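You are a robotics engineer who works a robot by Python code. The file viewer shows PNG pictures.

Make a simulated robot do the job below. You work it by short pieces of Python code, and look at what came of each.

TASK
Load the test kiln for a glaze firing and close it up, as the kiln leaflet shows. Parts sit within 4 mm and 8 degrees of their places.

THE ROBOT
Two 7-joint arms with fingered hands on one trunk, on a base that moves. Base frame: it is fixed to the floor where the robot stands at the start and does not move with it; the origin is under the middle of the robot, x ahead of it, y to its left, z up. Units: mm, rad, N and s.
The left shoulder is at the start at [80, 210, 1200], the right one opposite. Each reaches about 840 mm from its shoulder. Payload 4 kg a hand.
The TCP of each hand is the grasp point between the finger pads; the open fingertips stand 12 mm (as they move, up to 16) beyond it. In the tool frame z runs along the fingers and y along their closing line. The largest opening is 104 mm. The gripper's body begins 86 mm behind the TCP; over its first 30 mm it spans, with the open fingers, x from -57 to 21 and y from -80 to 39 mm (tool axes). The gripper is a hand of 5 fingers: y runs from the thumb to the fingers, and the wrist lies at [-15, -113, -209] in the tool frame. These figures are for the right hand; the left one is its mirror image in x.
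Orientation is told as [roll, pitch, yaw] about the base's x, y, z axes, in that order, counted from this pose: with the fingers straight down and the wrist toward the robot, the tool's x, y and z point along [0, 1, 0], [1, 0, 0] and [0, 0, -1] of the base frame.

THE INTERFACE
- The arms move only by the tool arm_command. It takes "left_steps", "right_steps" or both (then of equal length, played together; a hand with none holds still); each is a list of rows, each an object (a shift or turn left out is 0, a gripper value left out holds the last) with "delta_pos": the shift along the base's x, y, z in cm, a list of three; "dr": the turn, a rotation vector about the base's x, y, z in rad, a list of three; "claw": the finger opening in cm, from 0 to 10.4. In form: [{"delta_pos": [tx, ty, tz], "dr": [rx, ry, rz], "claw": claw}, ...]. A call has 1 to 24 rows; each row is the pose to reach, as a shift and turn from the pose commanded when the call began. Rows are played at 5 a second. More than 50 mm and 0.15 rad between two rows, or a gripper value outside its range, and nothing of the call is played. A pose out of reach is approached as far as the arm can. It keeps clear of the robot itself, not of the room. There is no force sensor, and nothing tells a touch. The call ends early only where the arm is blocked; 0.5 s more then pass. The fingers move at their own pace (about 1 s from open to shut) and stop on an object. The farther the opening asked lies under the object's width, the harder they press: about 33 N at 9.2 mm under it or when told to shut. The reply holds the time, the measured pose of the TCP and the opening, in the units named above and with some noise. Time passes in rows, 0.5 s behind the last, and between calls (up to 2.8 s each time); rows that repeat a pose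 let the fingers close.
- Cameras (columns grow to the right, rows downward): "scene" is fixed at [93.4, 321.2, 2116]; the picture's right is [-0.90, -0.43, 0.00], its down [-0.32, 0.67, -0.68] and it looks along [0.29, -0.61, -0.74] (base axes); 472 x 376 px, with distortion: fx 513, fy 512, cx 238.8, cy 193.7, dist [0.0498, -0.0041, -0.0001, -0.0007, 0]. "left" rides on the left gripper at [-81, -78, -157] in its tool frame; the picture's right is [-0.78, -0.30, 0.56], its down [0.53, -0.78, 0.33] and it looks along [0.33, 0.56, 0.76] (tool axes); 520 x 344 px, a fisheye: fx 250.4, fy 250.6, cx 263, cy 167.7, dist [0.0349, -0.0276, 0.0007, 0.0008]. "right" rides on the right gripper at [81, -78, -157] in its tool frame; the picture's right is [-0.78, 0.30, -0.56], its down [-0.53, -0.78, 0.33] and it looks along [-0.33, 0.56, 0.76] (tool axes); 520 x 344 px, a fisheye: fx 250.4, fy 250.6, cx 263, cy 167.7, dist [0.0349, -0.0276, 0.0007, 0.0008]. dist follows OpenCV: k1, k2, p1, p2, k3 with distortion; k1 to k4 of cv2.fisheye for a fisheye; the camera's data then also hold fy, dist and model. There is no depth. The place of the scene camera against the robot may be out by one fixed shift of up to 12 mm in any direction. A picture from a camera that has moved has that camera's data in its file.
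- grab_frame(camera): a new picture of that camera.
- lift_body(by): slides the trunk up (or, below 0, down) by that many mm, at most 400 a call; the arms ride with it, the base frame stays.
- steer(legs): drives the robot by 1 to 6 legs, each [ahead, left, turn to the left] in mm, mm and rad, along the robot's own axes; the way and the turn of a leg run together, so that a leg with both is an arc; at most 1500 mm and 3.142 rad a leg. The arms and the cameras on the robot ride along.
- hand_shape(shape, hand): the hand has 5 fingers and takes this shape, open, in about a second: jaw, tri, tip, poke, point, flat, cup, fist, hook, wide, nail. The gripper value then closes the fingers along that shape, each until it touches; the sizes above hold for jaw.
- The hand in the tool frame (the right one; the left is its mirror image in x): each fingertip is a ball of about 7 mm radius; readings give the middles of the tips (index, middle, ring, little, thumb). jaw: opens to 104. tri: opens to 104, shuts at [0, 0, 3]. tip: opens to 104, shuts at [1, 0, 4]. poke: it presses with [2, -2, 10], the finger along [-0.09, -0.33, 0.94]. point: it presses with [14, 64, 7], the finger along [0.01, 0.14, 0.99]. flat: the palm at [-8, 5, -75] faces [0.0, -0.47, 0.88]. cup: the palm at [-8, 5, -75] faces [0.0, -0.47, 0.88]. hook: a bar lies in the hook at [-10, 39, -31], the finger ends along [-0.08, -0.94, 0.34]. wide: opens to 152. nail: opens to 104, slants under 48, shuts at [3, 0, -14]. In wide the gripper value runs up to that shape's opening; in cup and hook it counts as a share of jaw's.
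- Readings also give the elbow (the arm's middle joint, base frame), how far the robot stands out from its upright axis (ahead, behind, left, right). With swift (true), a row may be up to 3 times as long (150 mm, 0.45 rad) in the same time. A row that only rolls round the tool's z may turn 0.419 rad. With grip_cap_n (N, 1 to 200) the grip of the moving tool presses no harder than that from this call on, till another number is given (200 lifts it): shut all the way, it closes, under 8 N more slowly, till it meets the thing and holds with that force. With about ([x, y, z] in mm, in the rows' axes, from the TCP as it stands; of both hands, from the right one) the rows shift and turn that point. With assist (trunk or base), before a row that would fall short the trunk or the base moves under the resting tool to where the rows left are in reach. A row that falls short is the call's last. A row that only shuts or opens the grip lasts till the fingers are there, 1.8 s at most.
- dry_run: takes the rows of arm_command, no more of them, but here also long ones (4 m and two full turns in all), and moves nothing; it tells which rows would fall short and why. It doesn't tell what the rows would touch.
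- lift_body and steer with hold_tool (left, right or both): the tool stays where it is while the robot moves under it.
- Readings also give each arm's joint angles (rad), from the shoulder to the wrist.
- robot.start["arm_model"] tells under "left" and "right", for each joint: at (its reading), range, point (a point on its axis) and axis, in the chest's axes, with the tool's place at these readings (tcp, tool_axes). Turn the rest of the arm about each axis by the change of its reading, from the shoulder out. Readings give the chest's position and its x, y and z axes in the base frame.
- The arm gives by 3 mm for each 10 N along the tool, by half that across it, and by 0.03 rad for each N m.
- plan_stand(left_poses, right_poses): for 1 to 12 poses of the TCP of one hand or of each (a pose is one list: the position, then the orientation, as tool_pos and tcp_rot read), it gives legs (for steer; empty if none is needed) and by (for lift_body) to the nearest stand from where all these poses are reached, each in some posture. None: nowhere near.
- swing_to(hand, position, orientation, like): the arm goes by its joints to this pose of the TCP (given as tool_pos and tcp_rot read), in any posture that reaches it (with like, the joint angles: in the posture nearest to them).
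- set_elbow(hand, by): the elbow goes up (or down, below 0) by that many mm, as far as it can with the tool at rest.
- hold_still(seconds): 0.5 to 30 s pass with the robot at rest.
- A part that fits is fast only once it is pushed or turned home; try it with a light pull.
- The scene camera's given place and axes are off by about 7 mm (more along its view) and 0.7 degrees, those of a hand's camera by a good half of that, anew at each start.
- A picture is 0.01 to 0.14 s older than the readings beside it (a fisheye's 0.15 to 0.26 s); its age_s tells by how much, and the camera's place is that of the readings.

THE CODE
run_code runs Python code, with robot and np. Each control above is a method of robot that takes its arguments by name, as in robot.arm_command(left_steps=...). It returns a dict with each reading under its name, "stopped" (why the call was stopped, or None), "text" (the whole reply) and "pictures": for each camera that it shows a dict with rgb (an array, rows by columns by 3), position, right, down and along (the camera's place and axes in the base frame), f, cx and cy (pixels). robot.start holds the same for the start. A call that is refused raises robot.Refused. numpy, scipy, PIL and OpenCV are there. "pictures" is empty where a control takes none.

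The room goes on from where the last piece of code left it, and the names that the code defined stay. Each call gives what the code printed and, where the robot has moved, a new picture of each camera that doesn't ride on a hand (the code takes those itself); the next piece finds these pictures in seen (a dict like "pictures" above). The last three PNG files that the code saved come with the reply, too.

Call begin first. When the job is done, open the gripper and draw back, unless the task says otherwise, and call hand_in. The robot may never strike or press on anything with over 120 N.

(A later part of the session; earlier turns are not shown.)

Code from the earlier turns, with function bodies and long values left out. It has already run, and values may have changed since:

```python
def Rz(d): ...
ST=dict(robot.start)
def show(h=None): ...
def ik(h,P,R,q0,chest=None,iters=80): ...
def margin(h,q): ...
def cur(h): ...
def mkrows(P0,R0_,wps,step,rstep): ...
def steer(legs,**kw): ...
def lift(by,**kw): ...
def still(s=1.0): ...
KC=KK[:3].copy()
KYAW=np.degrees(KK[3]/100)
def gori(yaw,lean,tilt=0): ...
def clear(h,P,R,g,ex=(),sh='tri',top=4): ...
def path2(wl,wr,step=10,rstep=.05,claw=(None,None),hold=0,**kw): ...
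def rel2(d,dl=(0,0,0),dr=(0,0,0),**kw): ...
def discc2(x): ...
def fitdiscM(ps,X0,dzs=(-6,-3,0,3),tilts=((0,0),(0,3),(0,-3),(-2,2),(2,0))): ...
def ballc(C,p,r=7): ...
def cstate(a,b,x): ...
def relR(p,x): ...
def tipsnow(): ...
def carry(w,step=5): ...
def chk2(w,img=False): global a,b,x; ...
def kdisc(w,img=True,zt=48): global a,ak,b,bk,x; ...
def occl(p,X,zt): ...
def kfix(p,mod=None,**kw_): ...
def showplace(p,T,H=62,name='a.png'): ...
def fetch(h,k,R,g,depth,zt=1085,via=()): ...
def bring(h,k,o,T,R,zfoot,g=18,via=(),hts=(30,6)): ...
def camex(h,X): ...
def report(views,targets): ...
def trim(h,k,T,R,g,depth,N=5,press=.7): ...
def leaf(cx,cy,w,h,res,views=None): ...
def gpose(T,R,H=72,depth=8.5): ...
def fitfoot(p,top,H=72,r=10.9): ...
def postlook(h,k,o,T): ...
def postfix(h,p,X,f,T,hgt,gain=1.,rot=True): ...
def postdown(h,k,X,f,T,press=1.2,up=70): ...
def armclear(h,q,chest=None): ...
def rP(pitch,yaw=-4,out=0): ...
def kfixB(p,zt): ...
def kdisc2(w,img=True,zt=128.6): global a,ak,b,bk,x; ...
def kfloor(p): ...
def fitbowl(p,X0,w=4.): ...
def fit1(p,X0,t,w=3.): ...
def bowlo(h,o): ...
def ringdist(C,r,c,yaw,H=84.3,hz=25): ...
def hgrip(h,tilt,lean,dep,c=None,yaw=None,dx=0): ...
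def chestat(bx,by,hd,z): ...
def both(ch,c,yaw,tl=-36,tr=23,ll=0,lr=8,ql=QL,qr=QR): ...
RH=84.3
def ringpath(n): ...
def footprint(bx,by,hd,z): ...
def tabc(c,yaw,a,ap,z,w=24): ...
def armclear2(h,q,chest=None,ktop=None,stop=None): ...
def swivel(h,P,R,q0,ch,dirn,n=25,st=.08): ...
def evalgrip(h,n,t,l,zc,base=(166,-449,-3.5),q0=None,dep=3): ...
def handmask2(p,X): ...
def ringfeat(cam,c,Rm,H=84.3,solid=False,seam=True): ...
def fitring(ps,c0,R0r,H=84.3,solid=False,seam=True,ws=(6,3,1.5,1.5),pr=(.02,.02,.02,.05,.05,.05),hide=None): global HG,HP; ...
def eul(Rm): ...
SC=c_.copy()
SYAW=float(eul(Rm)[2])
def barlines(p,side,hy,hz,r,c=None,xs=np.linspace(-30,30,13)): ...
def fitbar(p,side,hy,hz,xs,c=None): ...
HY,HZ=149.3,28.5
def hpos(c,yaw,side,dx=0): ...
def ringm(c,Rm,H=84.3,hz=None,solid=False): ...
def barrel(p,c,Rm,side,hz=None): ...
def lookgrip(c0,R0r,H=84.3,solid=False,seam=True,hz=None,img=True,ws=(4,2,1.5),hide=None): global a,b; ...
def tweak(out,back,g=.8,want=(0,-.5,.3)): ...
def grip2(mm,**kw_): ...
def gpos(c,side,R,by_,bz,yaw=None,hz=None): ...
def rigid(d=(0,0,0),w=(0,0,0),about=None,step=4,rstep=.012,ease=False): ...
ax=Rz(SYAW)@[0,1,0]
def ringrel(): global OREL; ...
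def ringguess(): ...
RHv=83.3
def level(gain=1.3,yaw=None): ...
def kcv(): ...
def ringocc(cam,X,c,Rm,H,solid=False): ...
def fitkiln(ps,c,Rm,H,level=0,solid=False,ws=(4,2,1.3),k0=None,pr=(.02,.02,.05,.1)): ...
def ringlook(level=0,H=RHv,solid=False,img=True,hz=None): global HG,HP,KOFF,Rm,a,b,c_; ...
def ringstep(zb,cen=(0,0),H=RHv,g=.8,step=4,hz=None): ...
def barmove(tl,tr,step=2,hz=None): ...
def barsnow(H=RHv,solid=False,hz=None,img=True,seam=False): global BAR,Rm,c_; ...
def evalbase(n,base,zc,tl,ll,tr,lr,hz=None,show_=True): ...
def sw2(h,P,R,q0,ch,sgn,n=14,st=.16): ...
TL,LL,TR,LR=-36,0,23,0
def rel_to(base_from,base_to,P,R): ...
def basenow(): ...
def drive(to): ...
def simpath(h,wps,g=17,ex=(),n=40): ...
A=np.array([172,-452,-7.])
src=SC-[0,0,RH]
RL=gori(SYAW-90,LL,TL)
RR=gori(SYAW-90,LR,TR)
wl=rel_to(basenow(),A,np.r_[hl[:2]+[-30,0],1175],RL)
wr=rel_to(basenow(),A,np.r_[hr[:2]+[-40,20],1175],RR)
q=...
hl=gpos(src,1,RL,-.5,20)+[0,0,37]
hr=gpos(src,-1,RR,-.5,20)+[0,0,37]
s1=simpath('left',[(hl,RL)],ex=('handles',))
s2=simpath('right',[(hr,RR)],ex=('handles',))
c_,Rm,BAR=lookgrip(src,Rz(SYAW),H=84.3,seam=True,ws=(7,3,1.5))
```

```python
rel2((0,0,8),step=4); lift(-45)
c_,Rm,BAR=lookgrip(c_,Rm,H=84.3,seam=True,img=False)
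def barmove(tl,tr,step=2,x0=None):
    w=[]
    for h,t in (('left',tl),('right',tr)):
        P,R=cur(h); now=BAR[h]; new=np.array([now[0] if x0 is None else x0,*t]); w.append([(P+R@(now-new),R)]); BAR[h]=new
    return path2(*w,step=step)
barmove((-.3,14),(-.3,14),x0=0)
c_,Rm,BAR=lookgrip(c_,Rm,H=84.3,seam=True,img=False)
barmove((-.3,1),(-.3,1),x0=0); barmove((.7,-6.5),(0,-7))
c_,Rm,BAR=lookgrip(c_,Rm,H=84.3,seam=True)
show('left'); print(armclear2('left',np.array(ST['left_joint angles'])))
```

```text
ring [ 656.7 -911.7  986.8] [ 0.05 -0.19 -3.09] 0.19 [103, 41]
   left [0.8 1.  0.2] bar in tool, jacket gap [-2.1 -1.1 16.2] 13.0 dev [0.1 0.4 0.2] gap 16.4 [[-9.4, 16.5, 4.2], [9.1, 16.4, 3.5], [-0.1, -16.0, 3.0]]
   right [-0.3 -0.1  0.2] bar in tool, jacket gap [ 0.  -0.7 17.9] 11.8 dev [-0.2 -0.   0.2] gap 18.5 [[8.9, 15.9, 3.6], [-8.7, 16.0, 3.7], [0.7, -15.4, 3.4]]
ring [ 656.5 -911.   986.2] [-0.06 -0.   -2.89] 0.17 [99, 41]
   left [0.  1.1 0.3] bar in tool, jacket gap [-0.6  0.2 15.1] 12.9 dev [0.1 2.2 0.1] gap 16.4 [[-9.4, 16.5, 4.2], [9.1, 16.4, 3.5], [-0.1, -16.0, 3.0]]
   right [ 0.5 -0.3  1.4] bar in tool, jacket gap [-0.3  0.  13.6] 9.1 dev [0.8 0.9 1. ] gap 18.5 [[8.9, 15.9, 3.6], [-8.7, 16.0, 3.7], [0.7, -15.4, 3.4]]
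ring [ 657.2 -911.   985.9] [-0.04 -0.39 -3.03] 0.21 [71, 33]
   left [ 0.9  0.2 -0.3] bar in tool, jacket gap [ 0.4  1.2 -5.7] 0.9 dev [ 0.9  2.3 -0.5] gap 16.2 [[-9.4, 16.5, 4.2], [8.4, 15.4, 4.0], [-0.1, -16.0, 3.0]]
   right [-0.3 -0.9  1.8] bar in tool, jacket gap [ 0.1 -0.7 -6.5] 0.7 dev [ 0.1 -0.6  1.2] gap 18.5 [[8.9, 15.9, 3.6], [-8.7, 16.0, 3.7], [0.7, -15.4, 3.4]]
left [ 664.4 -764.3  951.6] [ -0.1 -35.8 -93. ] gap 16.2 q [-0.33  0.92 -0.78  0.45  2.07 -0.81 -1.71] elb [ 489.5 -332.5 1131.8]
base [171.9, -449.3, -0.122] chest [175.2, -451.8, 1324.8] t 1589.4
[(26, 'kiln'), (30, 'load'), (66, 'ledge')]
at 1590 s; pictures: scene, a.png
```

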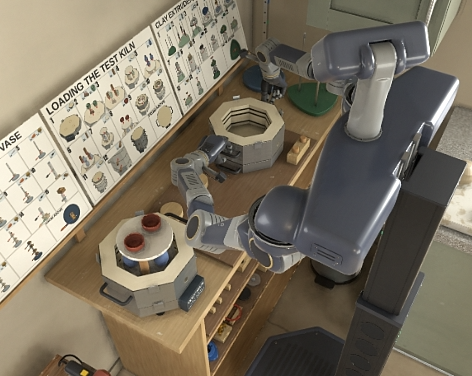

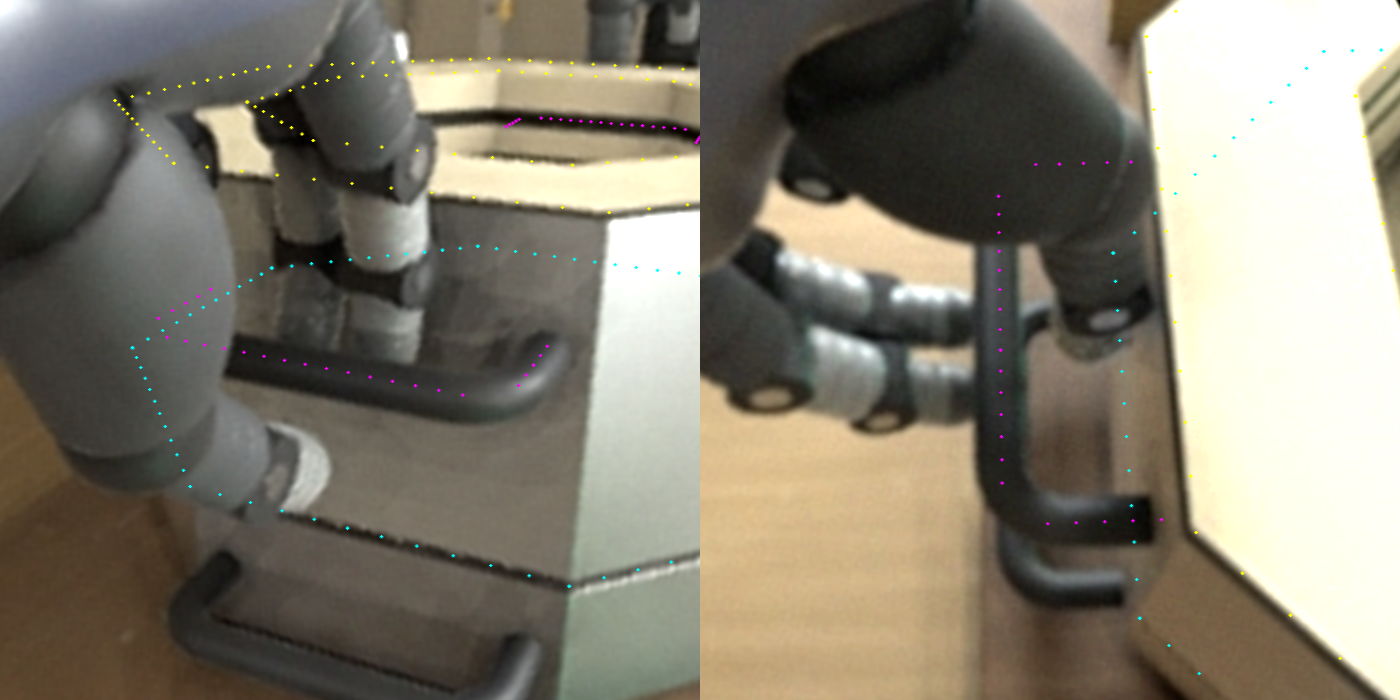

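```python
grip2(7,grip_cap_n=200); still(.5)
barmove((3,-12),(2,-12.5),step=1.5)
grip2(0); still(2)
c_,Rm,BAR=lookgrip(c_,Rm,H=84.3,seam=True,img=False)
assert BAR['left'][2]<-10 and BAR['right'][2]<-10
rel2((0,0,9),step=1.5)
c_,Rm,BAR=lookgrip(c_+[0,0,7],Rm,H=RHv,seam=False,img=False); still(5)
c_,Rm,BAR=lookgrip(c_,Rm,H=RHv,seam=False)
```

```text
ring [ 657.3 -910.9  986.1] [-0.14 -0.01 -2.65] 0.13 [70, 32]
   left [0.4 0.7 0. ] bar in tool, jacket gap [ -0.4   3.8 -15.1] -1.4 dev [ 0.4  1.6 -3.2] gap 0.0 [[-9.3, 6.2, 2.9], [8.7, -0.1, 0.3], [-1.4, 2.0, -0.1]]
   right [ 0.1 -0.1  0.5] bar in tool, jacket gap [  0.4   3.4 -15.3] -4.3 dev [ 1.3  2.5 -1.9] gap 0.1 [[8.3, 4.8, 2.8], [-8.3, -2.0, 0.3], [1.1, -1.2, 0.2]]
ring [ 656.6 -910.5  991.9] [ 0.01 -0.8  -2.63] 0.23 [70, 32]
   left [ 0.3 -0.6 -0.5] bar in tool, jacket gap [ -0.1   4.3 -14.3] -0.5 dev [ 0.2  1.6 -6.3] gap 0.0 [[-9.3, 6.2, 2.9], [8.7, -0.1, 0.3], [-0.9, -0.5, 0.1]]
   right [ 0.  -0.1  0.4] bar in tool, jacket gap [  0.3   3.7 -14.9] -4.4 dev [ 1.1  3.2 -4.9] gap 0.1 [[8.3, 4.8, 2.8], [-8.3, -2.0, 0.3], [2.0, -0.1, 0.5]]
ring [ 656.6 -910.7  991.9] [-0.02 -1.3  -2.57] 0.13 [70, 33]
   left [ 0.1 -0.7 -0.4] bar in tool, jacket gap [  0.1   4.5 -14.2] -0.3 dev [-0.   1.6 -6.4] gap 0.0 [[-8.6, 5.8, 4.8], [8.7, -0.1, 0.3], [-0.9, -0.5, 0.1]]
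   right [ 0.1 -0.1  0.4] bar in tool, jacket gap [  0.8   3.7 -15.4] -4.6 dev [ 1.1  3.2 -5. ] gap 0.1 [[9.2, 3.9, 3.6], [-8.3, -2.0, 0.3], [2.0, -0.1, 0.5]]
at 1608 s; pictures: scene, a.png
```

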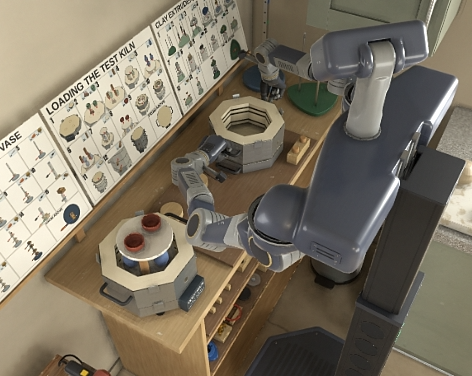

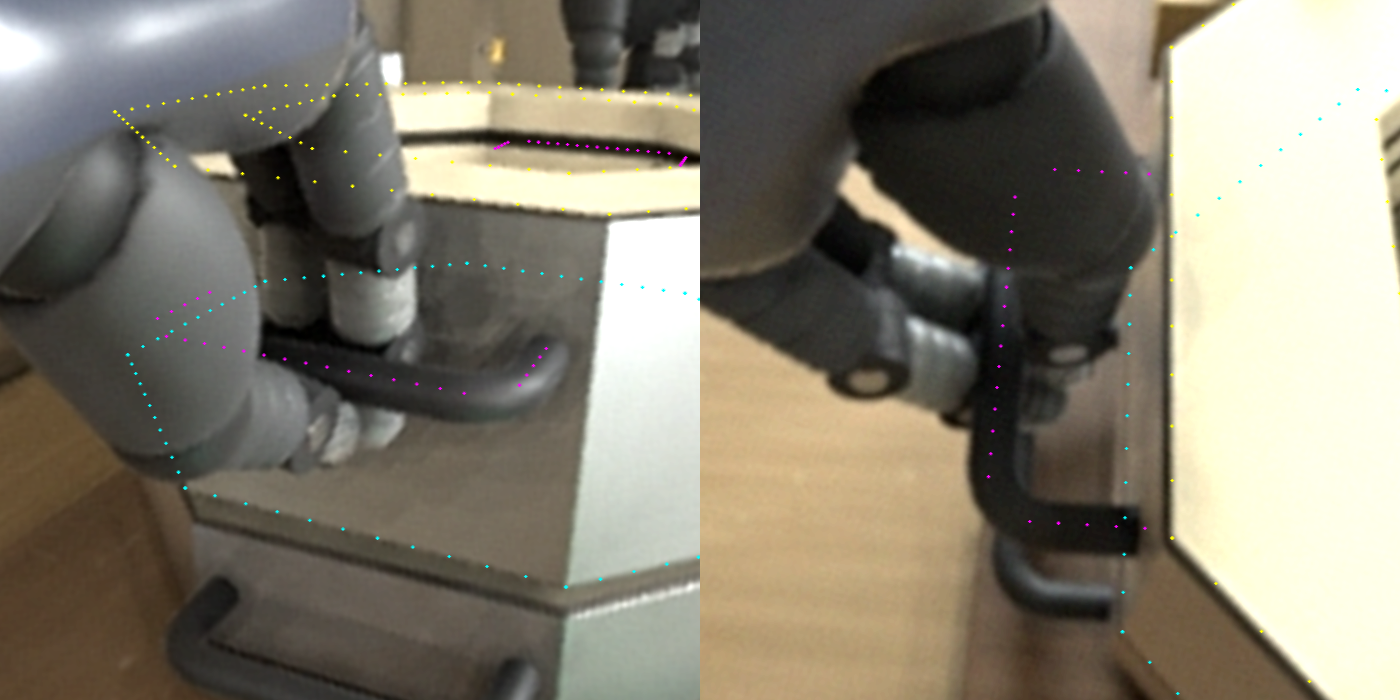

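```python
ringrel(); lift(32)
q=np.array(ST['left_joint angles']); P,R=cur('left'); print(armclear2('left',ik('left',P+[-28,8,5],R,q)[0]))
rigid((-28,8,5),ax*1.,about=ringguess()[0]-[0,0,HZ],step=5,ease=True)
c_,Rm,BAR=lookgrip(*ringguess(),H=RHv,seam=False,img=False); ringrel()
assert c_[0]<635
lift(min(98,ST['trunk travel left (down, up)'][1]-8))
print(ST['trunk travel left (down, up)'],ringguess()[0])
rigid((-5,17,1197-ringguess()[0][2]),step=8,ease=True)
c_,Rm,BAR=lookgrip(*ringguess(),H=RHv,seam=False); ringrel(); show('left'); show('right')
```

```text
[(35, 'load'), (49, 'kiln'), (90, 'leaf')]
ring [ 628.9 -903.3 1030.6] [ 0.52 -0.16 -2.52] 0.15 [70, 31]
   left [0.8 1.5 0.3] bar in tool, jacket gap [ -0.2   3.4 -15.5] -2.0 dev [-2.1 -0.5 -0.5] gap 0.0 [[-8.6, 5.8, 4.8], [8.7, -0.1, 0.3], [-0.9, -0.5, 0.1]]
   right [-0.1 -0.1  0. ] bar in tool, jacket gap [  0.6   4.2 -15. ] -5.0 dev [-0.2  1.   1.2] gap 0.1 [[8.2, 4.6, 3.2], [-8.3, -2.0, 0.3], [2.0, -0.1, 0.5]]
[-828.0, 12.0] [ 628.5  -904.04 1127.7 ]
ring [ 624.4 -885.4 1200. ] [ 0.98  1.07 -1.59] 0.16 [52, 32]
   left [-0.7 -2.8 -0.2] bar in tool, jacket gap [ -2.2   6.1 -17.1] -0.8 dev [ 0.3 -1.3  1.2] gap 0.0 [[-12.3, 6.4, 4.2], [9.4, -3.3, -1.9], [-1.5, 3.9, -1.0]]
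   right [0.2 0.1 0.2] bar in tool, jacket gap [  0.7   4.4 -15.1] -5.2 dev [2.3 2.3 1.7] gap 0.1 [[8.2, 4.6, 3.2], [-10.2, -2.7, 0.0], [2.0, -0.1, 0.5]]
left [ 628.8 -744.3 1156.3] [ -1.4 -35.6 -92.9] gap 0.0 q [-0.06  0.87 -1.02  1.    1.83 -0.72 -1.21] elb [ 496.1 -270.7 1250.9]
base [171.9, -449.3, -0.122] chest [176.4, -453.3, 1453.2] t 1616.9
right [  618.9 -1024.7  1157.1] [ -1.2  23.4 -93.6] gap 0.1 q [ 1.12  1.39 -1.48  1.02  1.13 -1.53  1.41] elb [ 304.7 -951.  1399.8]
base [171.9, -449.3, -0.122] chest [176.4, -453.3, 1453.2] t 1616.9
at 1617 s; pictures: scene, a.png
```

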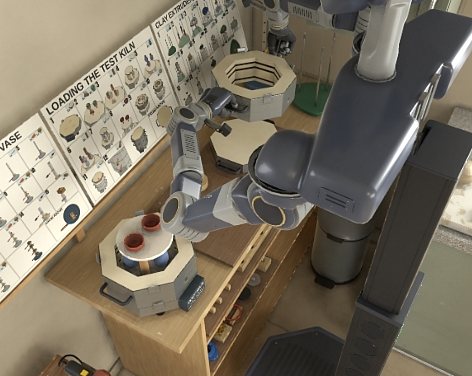

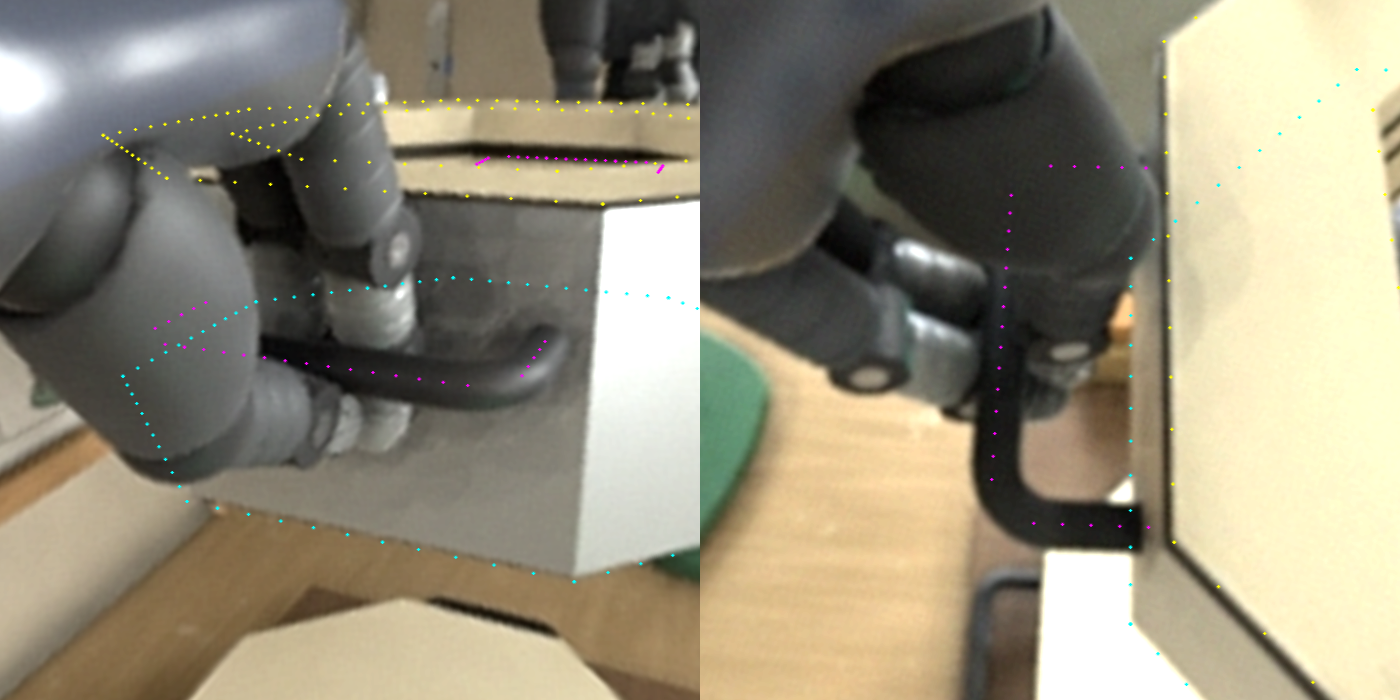

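```python
B=np.array([122,-120,-7.]); drive(B)
c_,Rm,BAR=lookgrip(*ringguess(),H=RHv,seam=False,ws=(7,3,1.5),img=False); ringrel()
level(1.0); c_,Rm,BAR=lookgrip(*ringguess(),H=RHv,seam=False,ws=(7,3,1.5),img=False); ringrel()
d=np.r_[(KC-c_)[:2],0]; assert c_[2]>1190
for h in ('left','right'): simpath(h,[(cur(h)[0]+d,cur(h)[1])],10)
rigid(d,step=10,ease=True)
KOFF=np.array([0,1.5,.8,0])
top,bot,kc,kR=ringlook(level=1)
```

```text
base [ 117.4 -118.1   -6.5]
ring [ 569.1 -557.9 1199. ] [ 1.34 -0.02 -1.74] 0.17 [69, 29]
   left [-0.2 -0.  -0. ] bar in tool, jacket gap [ -2.9   5.1 -18.3] -2.4 dev [-0.1 -0.1 -0.4] gap 0.0 [[-8.8, 6.9, 3.9], [8.9, -3.1, -1.0], [-1.5, 3.9, -1.0]]
   right [0.2 0.  0.2] bar in tool, jacket gap [  0.4   4.6 -15.8] -5.7 dev [-0.2  0.9  0.2] gap 0.1 [[8.2, 4.6, 3.2], [-10.2, -2.7, 0.0], [0.9, 1.7, -0.1]]
ring [ 569.4 -556.6 1199.1] [ 0.21  0.41 -3.54] 0.18 [68, 31]
   left [-0.1 -0.7 -0.2] bar in tool, jacket gap [ -3.2   5.1 -18.1] -2.3 dev [-0.2  0.   0.1] gap 0.0 [[-9.9, 6.6, 3.9], [8.6, -3.5, -0.5], [-3.0, 3.3, -0.9]]
   right [0.1 0.1 0.1] bar in tool, jacket gap [  0.4   4.5 -15.4] -5.5 dev [-0.   1.5 -0. ] gap 0.1 [[8.2, 4.6, 3.2], [-10.2, -2.7, 0.0], [0.9, 1.7, -0.1]]
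left hand (57.3, 'bowl1') [ 635. -271. 1153.] arm (104, 'load') [ 594. -379. 1153.] mg 0.67 [ 0.43  0.89 -0.92  0.86  1.96 -1.33 -1.54]
right hand (97.5, 'bowl2') [ 654. -445. 1158.] arm (180, 'leaf') [ 654. -445. 1158.] mg 0.29 [ 0.63  1.36 -1.46  1.16  1.11 -1.72  2.04]
ring 0.19 [60, 24] kiln [-0.1  1.8  1.8 -0.4] 0.17 [56, 29] | top [  0.6  -1.  280.2] bottom [  0.8  -1.4 196.9] rot [-0.27 -0.09  0.08]
    left only: bottom [  1.2  -0.8 197.4] bars [ -2.7   5.1 -18.7] [  0.6   4.4 -16.6] dev [1.2 0.9 1.1] [-0.2  2.4  2.4]
at 1630 s; pictures: scene, a.png
```

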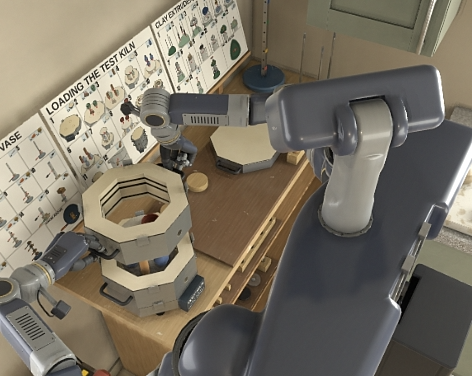

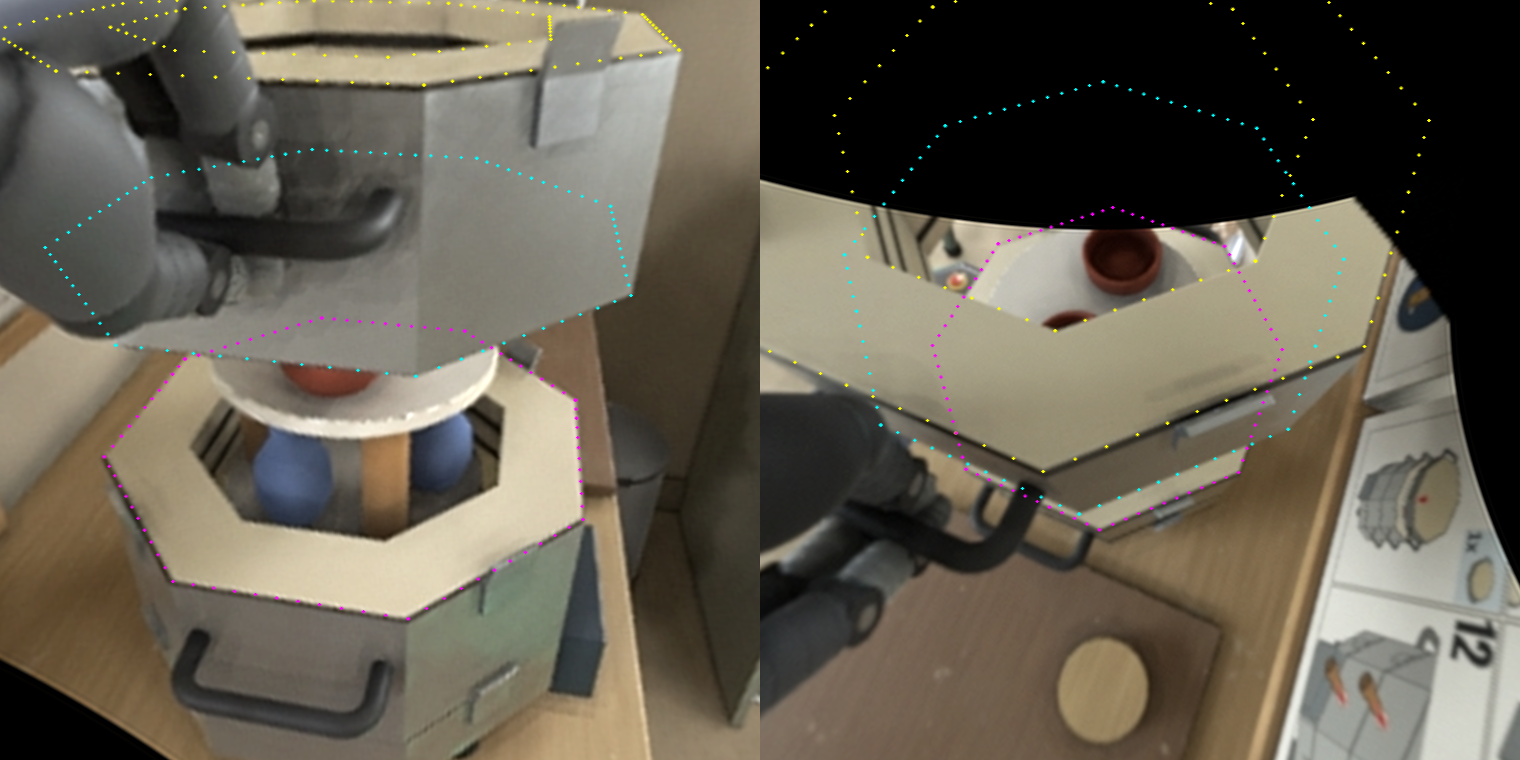

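```python
import inspect
show()
```

```text
left [ 677.1 -161.6 1154.4] [ -1.5 -36.8 -94.4] gap 0.0 q [ 0.43  0.88 -0.9   0.88  1.94 -1.33 -1.53] elb [ 428.8  161.7 1251.5]
right [ 654.4 -442.5 1160.1] [ -1.   22.3 -95.3] gap 0.1 q [ 0.64  1.35 -1.45  1.19  1.1  -1.73  2.06] elb [ 373.2 -553.  1387.8]
base [117.3, -118.2, -0.113] chest [123.2, -122.7, 1452.5] t 1630.0
at 1630 s; pictures: none, as the robot has not moved
```

```python
lift(-40); show()
top,bot,kc,kR=ringlook(level=1)
```

```text
left [ 677.1 -162.4 1113.1] [ -1.6 -36.8 -94.5] gap 0.0 q [ 0.44  0.88 -0.93  0.88  1.96 -1.33 -1.54] elb [ 425.   164.2 1217.3]
right [ 655.5 -441.  1120.9] [ -1.   22.3 -95.3] gap 0.1 q [ 0.64  1.36 -1.47  1.19  1.12 -1.72  2.06] elb [ 372.6 -554.5 1349.6]
base [117.4, -118.2, -0.113] chest [123.5, -122.5, 1414.0] t 1631.1
ring 0.23 [59, 29] kiln [ 0.3  2.7  0.7 -0.4] 0.16 [44, 13] | top [  0.8  -0.4 240.2] bottom [  1.1  -0.5 156.9] rot [-0.11 -0.2   0.31]
    left only: bottom [  1.1  -0.5 157.4] bars [ -2.8   4.4 -19.9] [  0.8   4.6 -14.8] dev [-0.4  0.7 -0.1] [-0.8 -0.1 -0.1]
at 1632 s; pictures: scene, a.png
```

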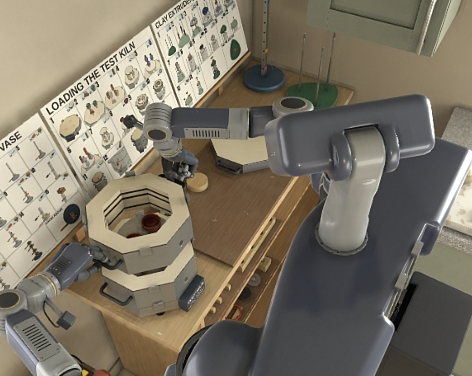

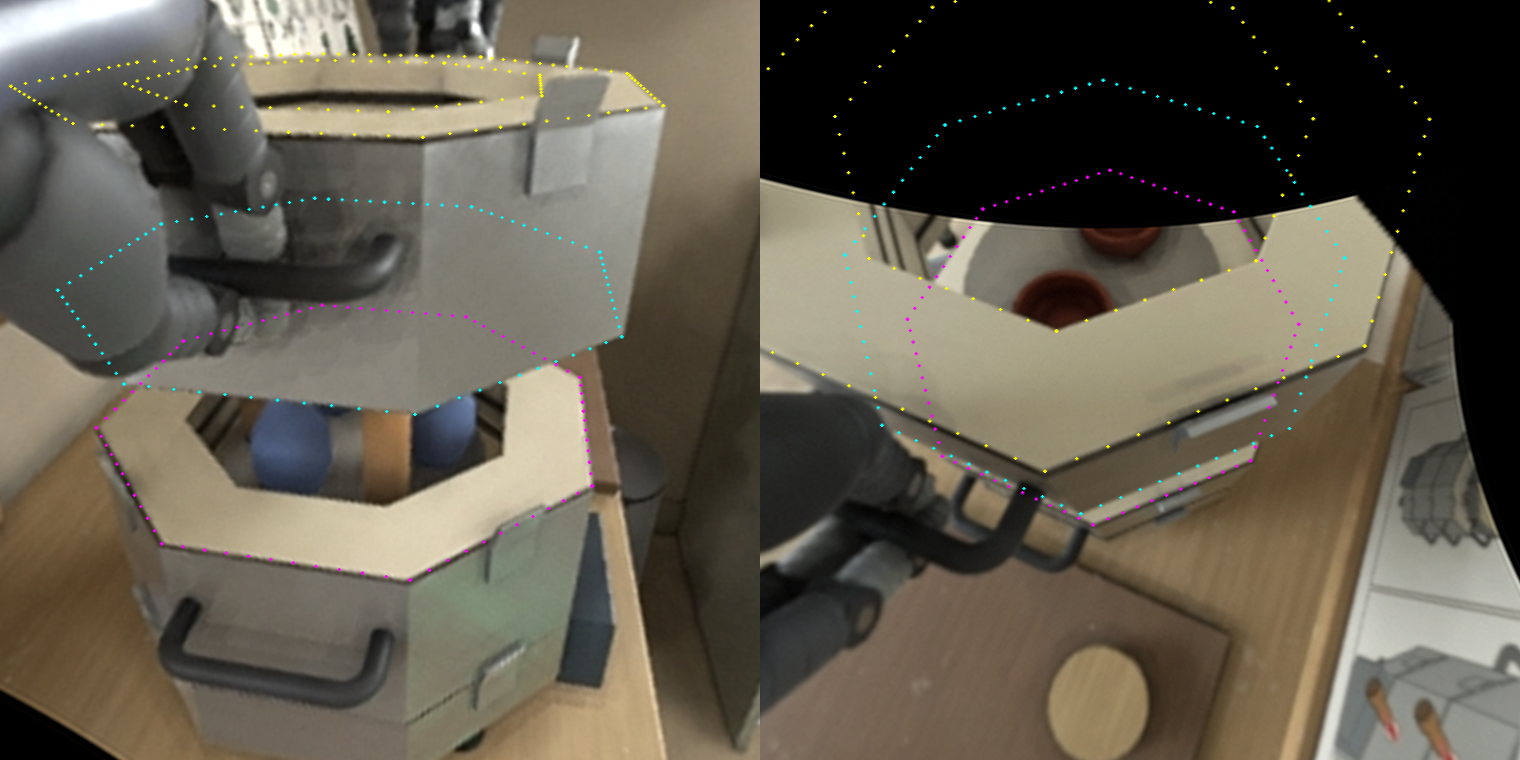

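```python
ringstep(143,cen=(-0.7,-1.7),g=.7,step=3); still(.5)
top,bot,kc,kR=ringlook(level=1)
```

```text
ring 0.21 [60, 29] kiln [ 0.7  2.6  1.3 -0.4] 0.09 [50, 8] | top [ -0.8  -1.7 226.2] bottom [  0.2  -2.6 142.9] rot [-0.56 -0.7  -0.22]
    left only: bottom [  0.4  -2.8 142.3] bars [ -2.6   5.3 -18.8] [  0.6   4.2 -15.5] dev [ 0.4  1.2 -0.6] [-1.2 -1.1  0.9]
at 1636 s; pictures: scene, a.png
```

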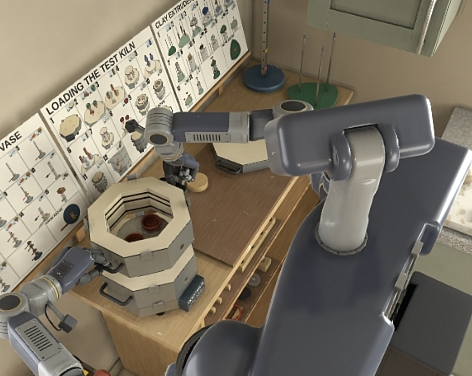

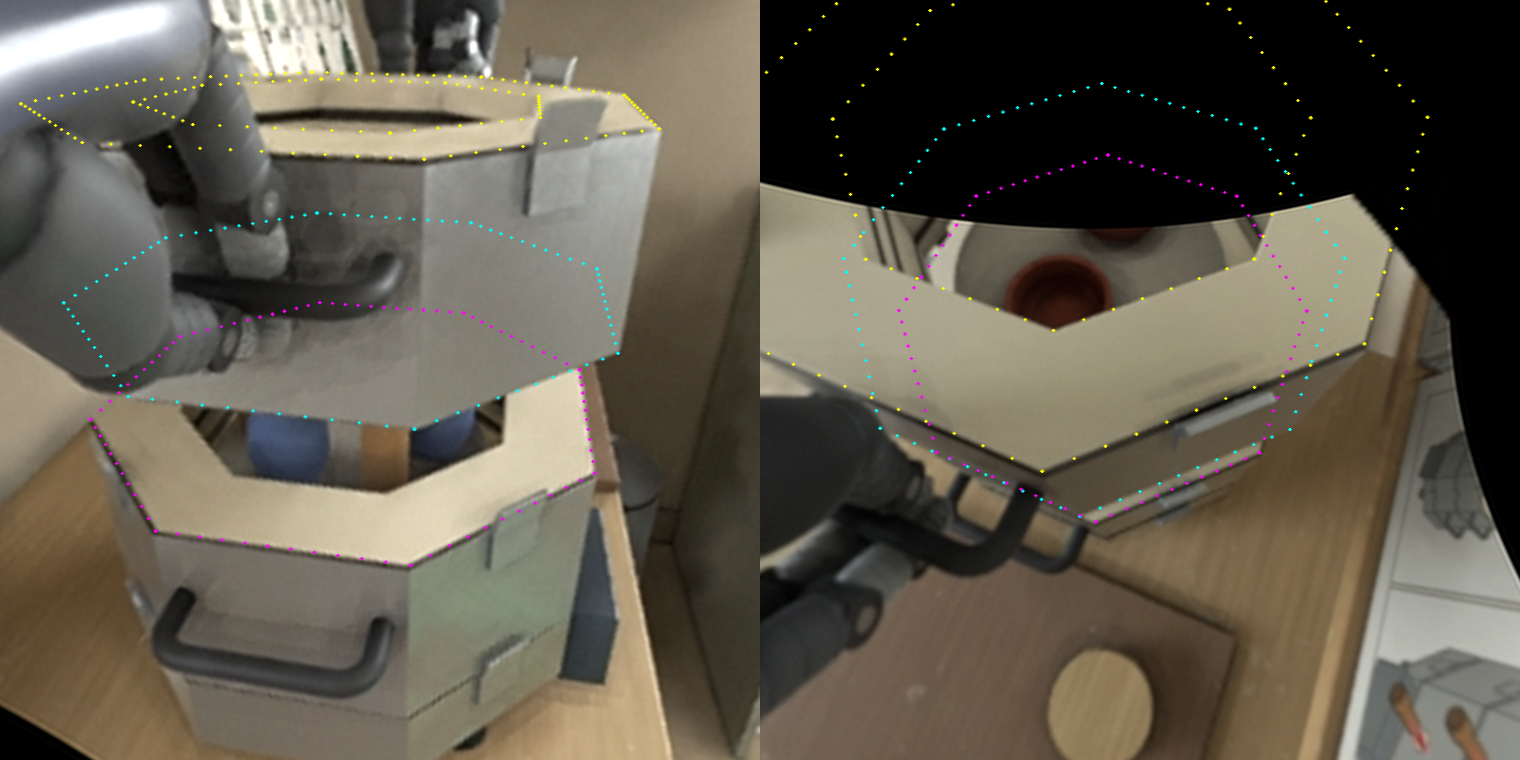

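```python
ringstep(122,cen=(-0.5,-1.5),g=.5,step=3); still(.5)
top,bot,kc,kR=ringlook(level=1)
```

```text
ring 0.12 [61, 30] kiln [-0.1  2.5  1.  -0.3] 0.17 [45, 6] | top [ -0.1  -1.3 205.3] bottom [ -0.7  -1.3 122. ] rot [-0.01  0.4   0.22]
    left only: bottom [ -0.8  -2.4 120.9] bars [ -3.    4.5 -19. ] [  0.7   4.4 -15.5] dev [-0.9  0.8  0.1] [-0.7 -0.7 -0.1]
at 1640 s; pictures: scene, a.png
```

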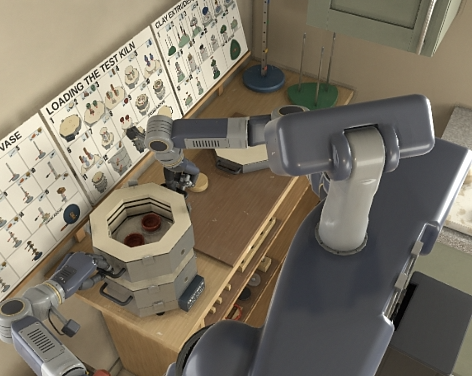

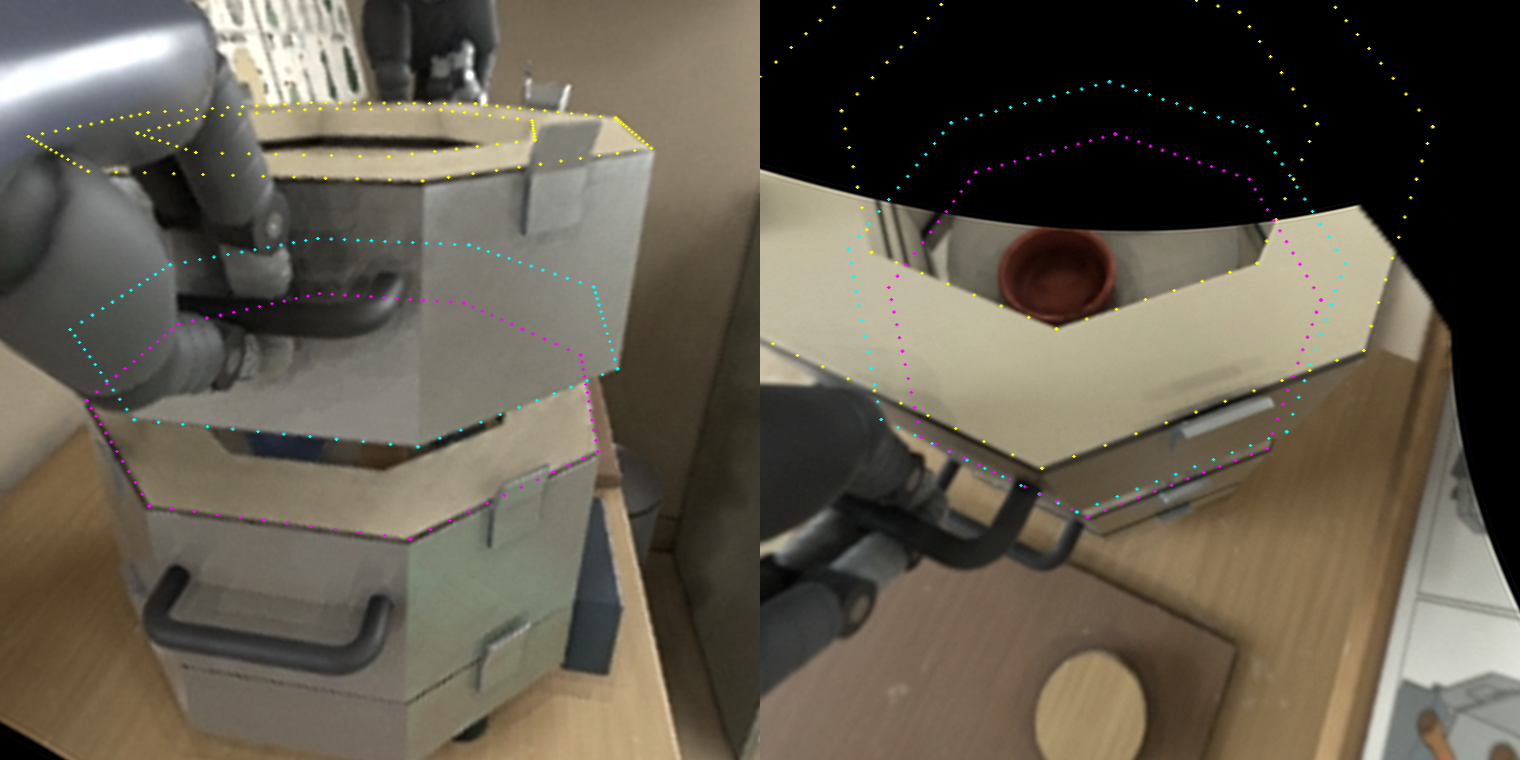

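```python
ringstep(103,cen=(0,-0.7),g=.6,step=3); still(.5)
top,bot,kc,kR=ringlook(level=1)
```

```text
ring 0.21 [61, 31] kiln [ 0.6  4.2  1.8 -0.3] 0.07 [38, 0] | top [ -1.3  -3.  185.2] bottom [ -1.1  -3.1 101.9] rot [-0.05 -0.11 -0.3 ]
    left only: bottom [ -0.8  -3.  101.6] bars [ -2.7   5.1 -19. ] [  0.4   4.2 -15.5] dev [-0.8  0.8 -0.6] [-2.  -1.2 -0.2]
at 1644 s; pictures: scene, a.png
```

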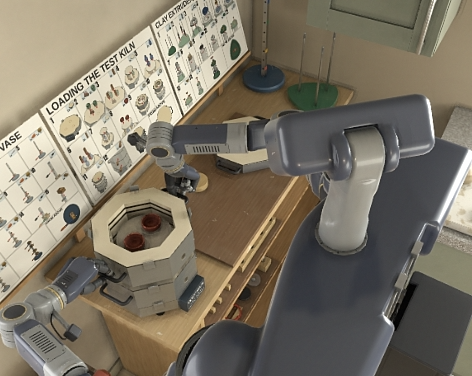

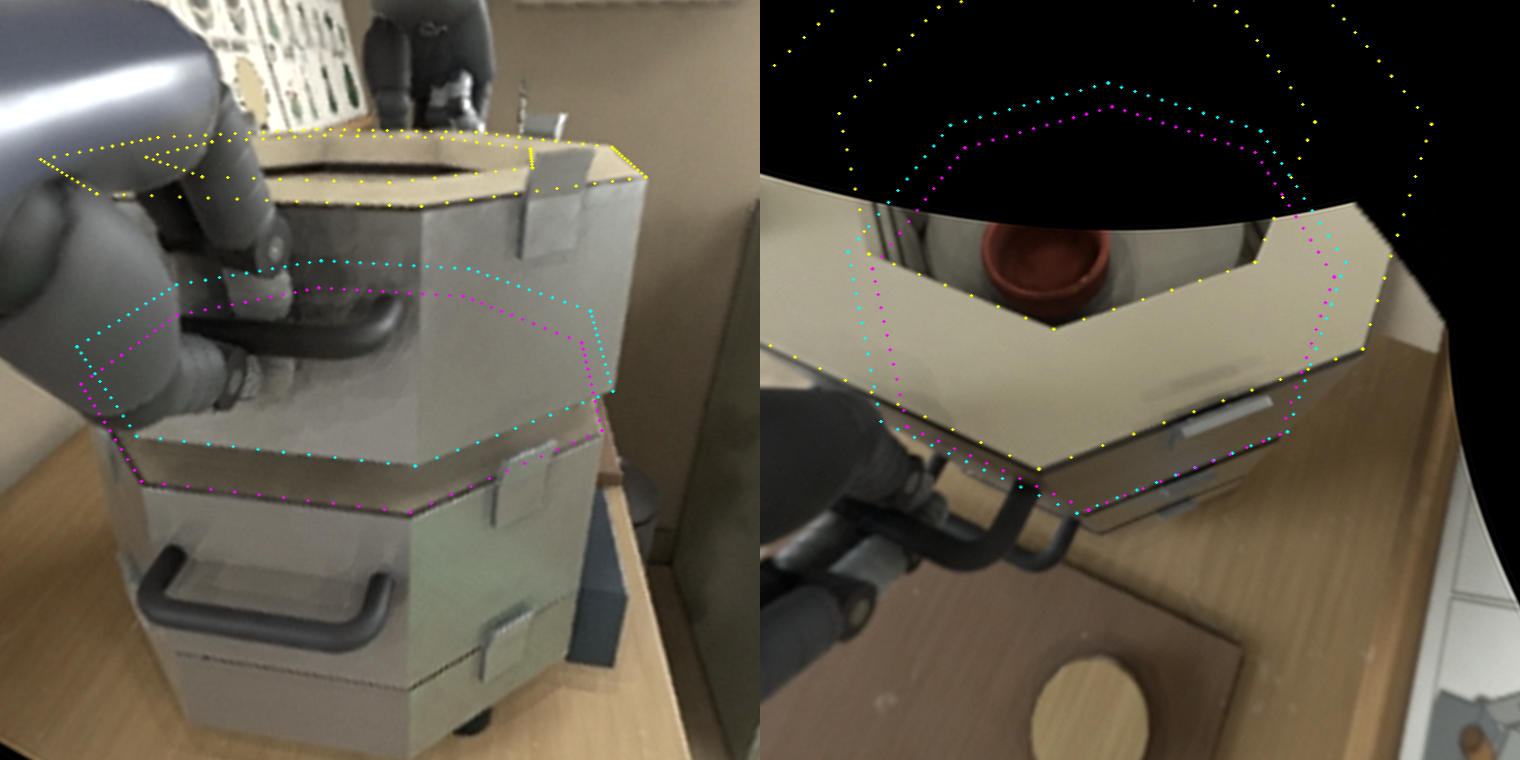

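```python
ringstep(91,cen=(0,-2.2),g=.7,step=2); still(.5)
KOFF=np.array([0.3,2.5,1.2,-.35])
top,bot,kc,kR=ringlook(level=1); print((c_-KC).round(1))
```

```text
ring 0.19 [65, 29] kiln [-1.   4.1  2.7 -0.5] 0.07 [25, 0] | top [  1.4  -2.1 173.9] bottom [ 1.  -2.1 90.6] rot [0.05 0.27 0.55]
    left only: bottom [ 0.7 -2.4 90.6] bars [ -3.    4.5 -19. ] [  0.6   4.5 -15.4] dev [-1.6  0.5  0.3] [-1.1 -0.9  0.2]
[  0.2   1.8 176.5]
at 1648 s; pictures: scene, a.png
```

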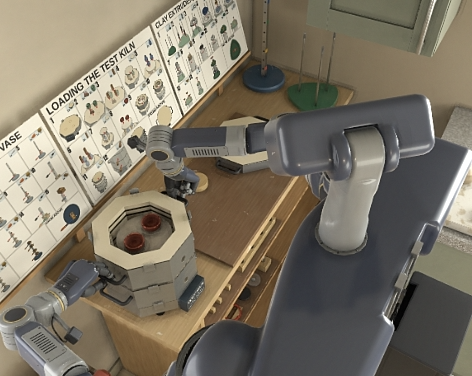

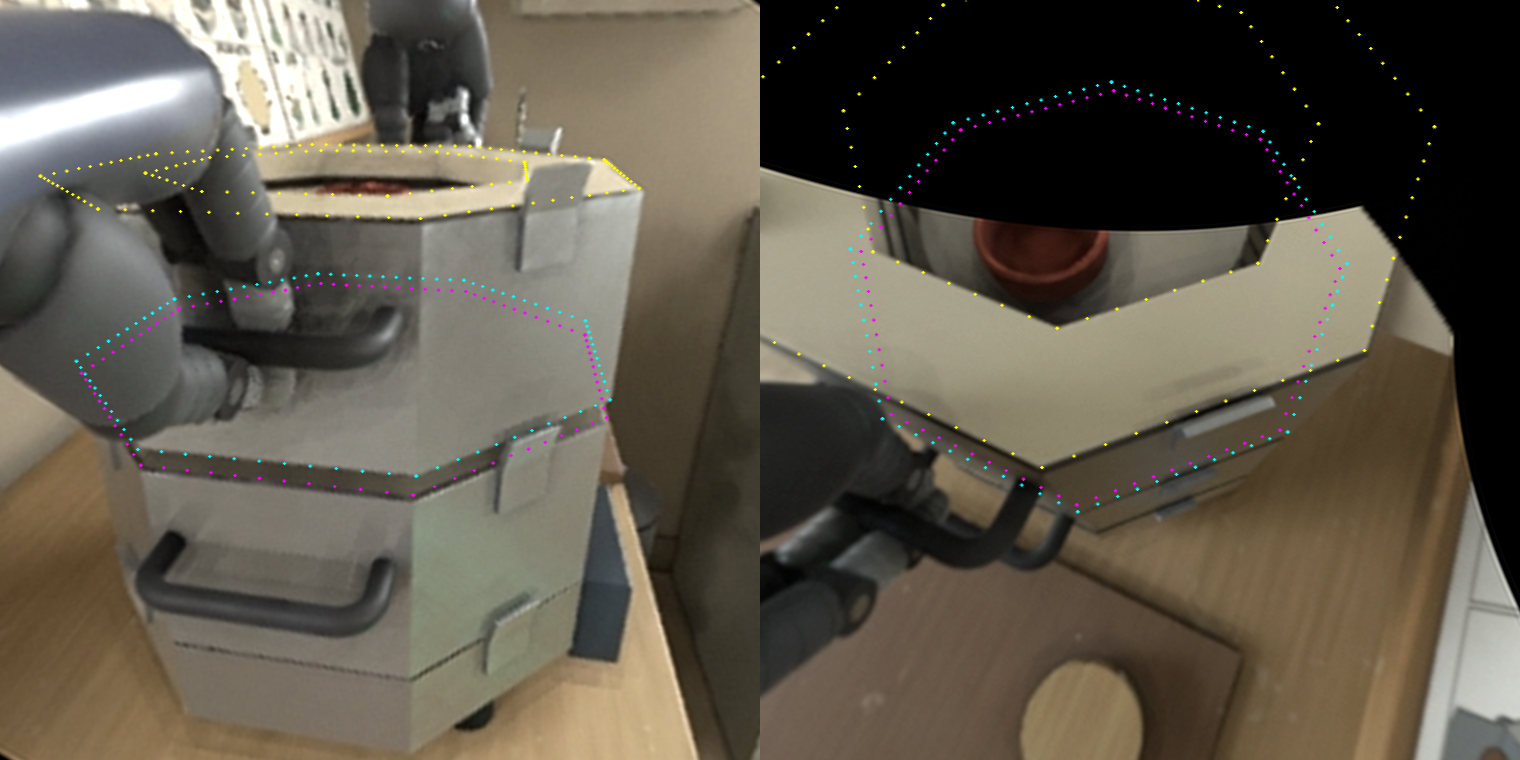

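```python
rigid((0,-.3,-10.5),step=1.5,ease=True); still(.5)
barsnow(); print((c_-KC).round(1))
```

```text
ring [ 664.3 -303.1 1093.7] [ 2.25  0.08 -3.7 ] 0.23 [30, 30]
   left [-0.2  1.5  0.6] bar in tool, jacket gap [ -3.8  10.6 -29.6] -5.2 dev [-1.6  1.3  3.2] gap 0.0 [[-10.0, 5.6, 4.1], [8.9, -2.7, 0.0], [-2.4, 3.6, -1.3]]
   right [ 0.1  0.3 -0.7] bar in tool, jacket gap [ -0.1   3.8 -13. ] -4.4 dev [-1.5 -1.2  4.1] gap 0.1 [[9.1, 4.2, 3.0], [-9.9, -2.7, 0.0], [0.9, 1.7, -0.1]]
[  0.2   1.3 174.2]
at 1651 s; pictures: scene, a.png
```

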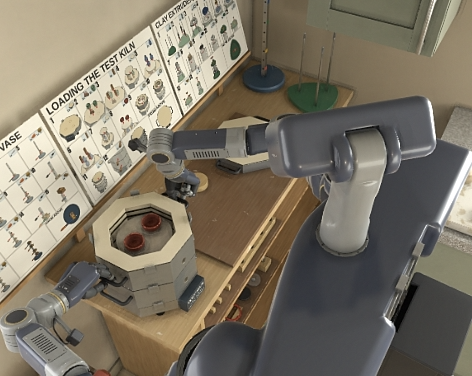

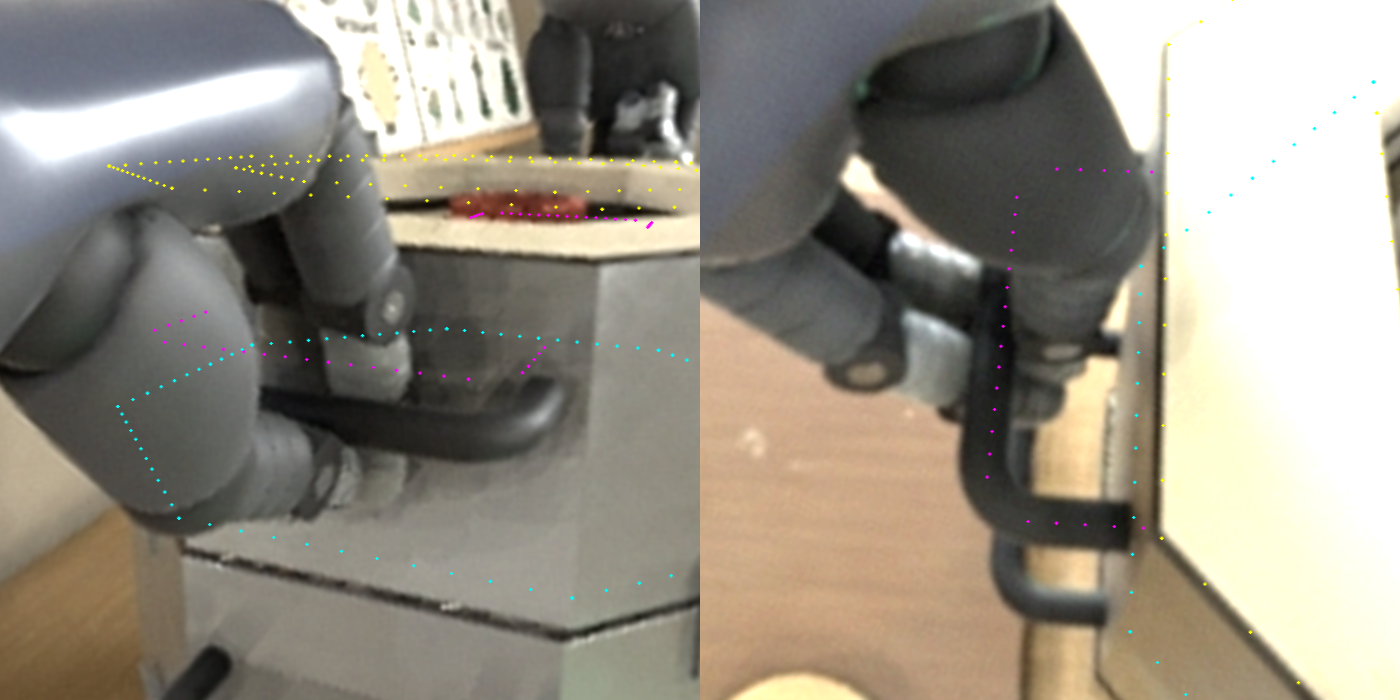

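```python
c_,Rm=KC+[0.2,1.5,170],Rz(KYAW)
barsnow(); print((c_-KC).round(1))
```

```text
ring [ 664.1 -302.4 1089.3] [-0.12 -0.02 -3.74] 0.16 [63, 30]
   left [ 0.3  0.5 -0. ] bar in tool, jacket gap [ -3.1   4.8 -19.4] -3.3 dev [-1.6  1.3  3.2] gap 0.0 [[-10.0, 5.6, 4.1], [8.9, -2.7, 0.0], [-2.4, 3.6, -1.3]]
   right [ 0.2 -0.5  0.9] bar in tool, jacket gap [  0.6   4.  -16.1] -5.3 dev [-1.5 -1.2  4.1] gap 0.1 [[9.1, 4.2, 3.0], [-9.9, -2.7, 0.0], [0.9, 1.7, -0.1]]
[ -0.    2.  169.7]
at 1652 s; pictures: scene, a.png
```

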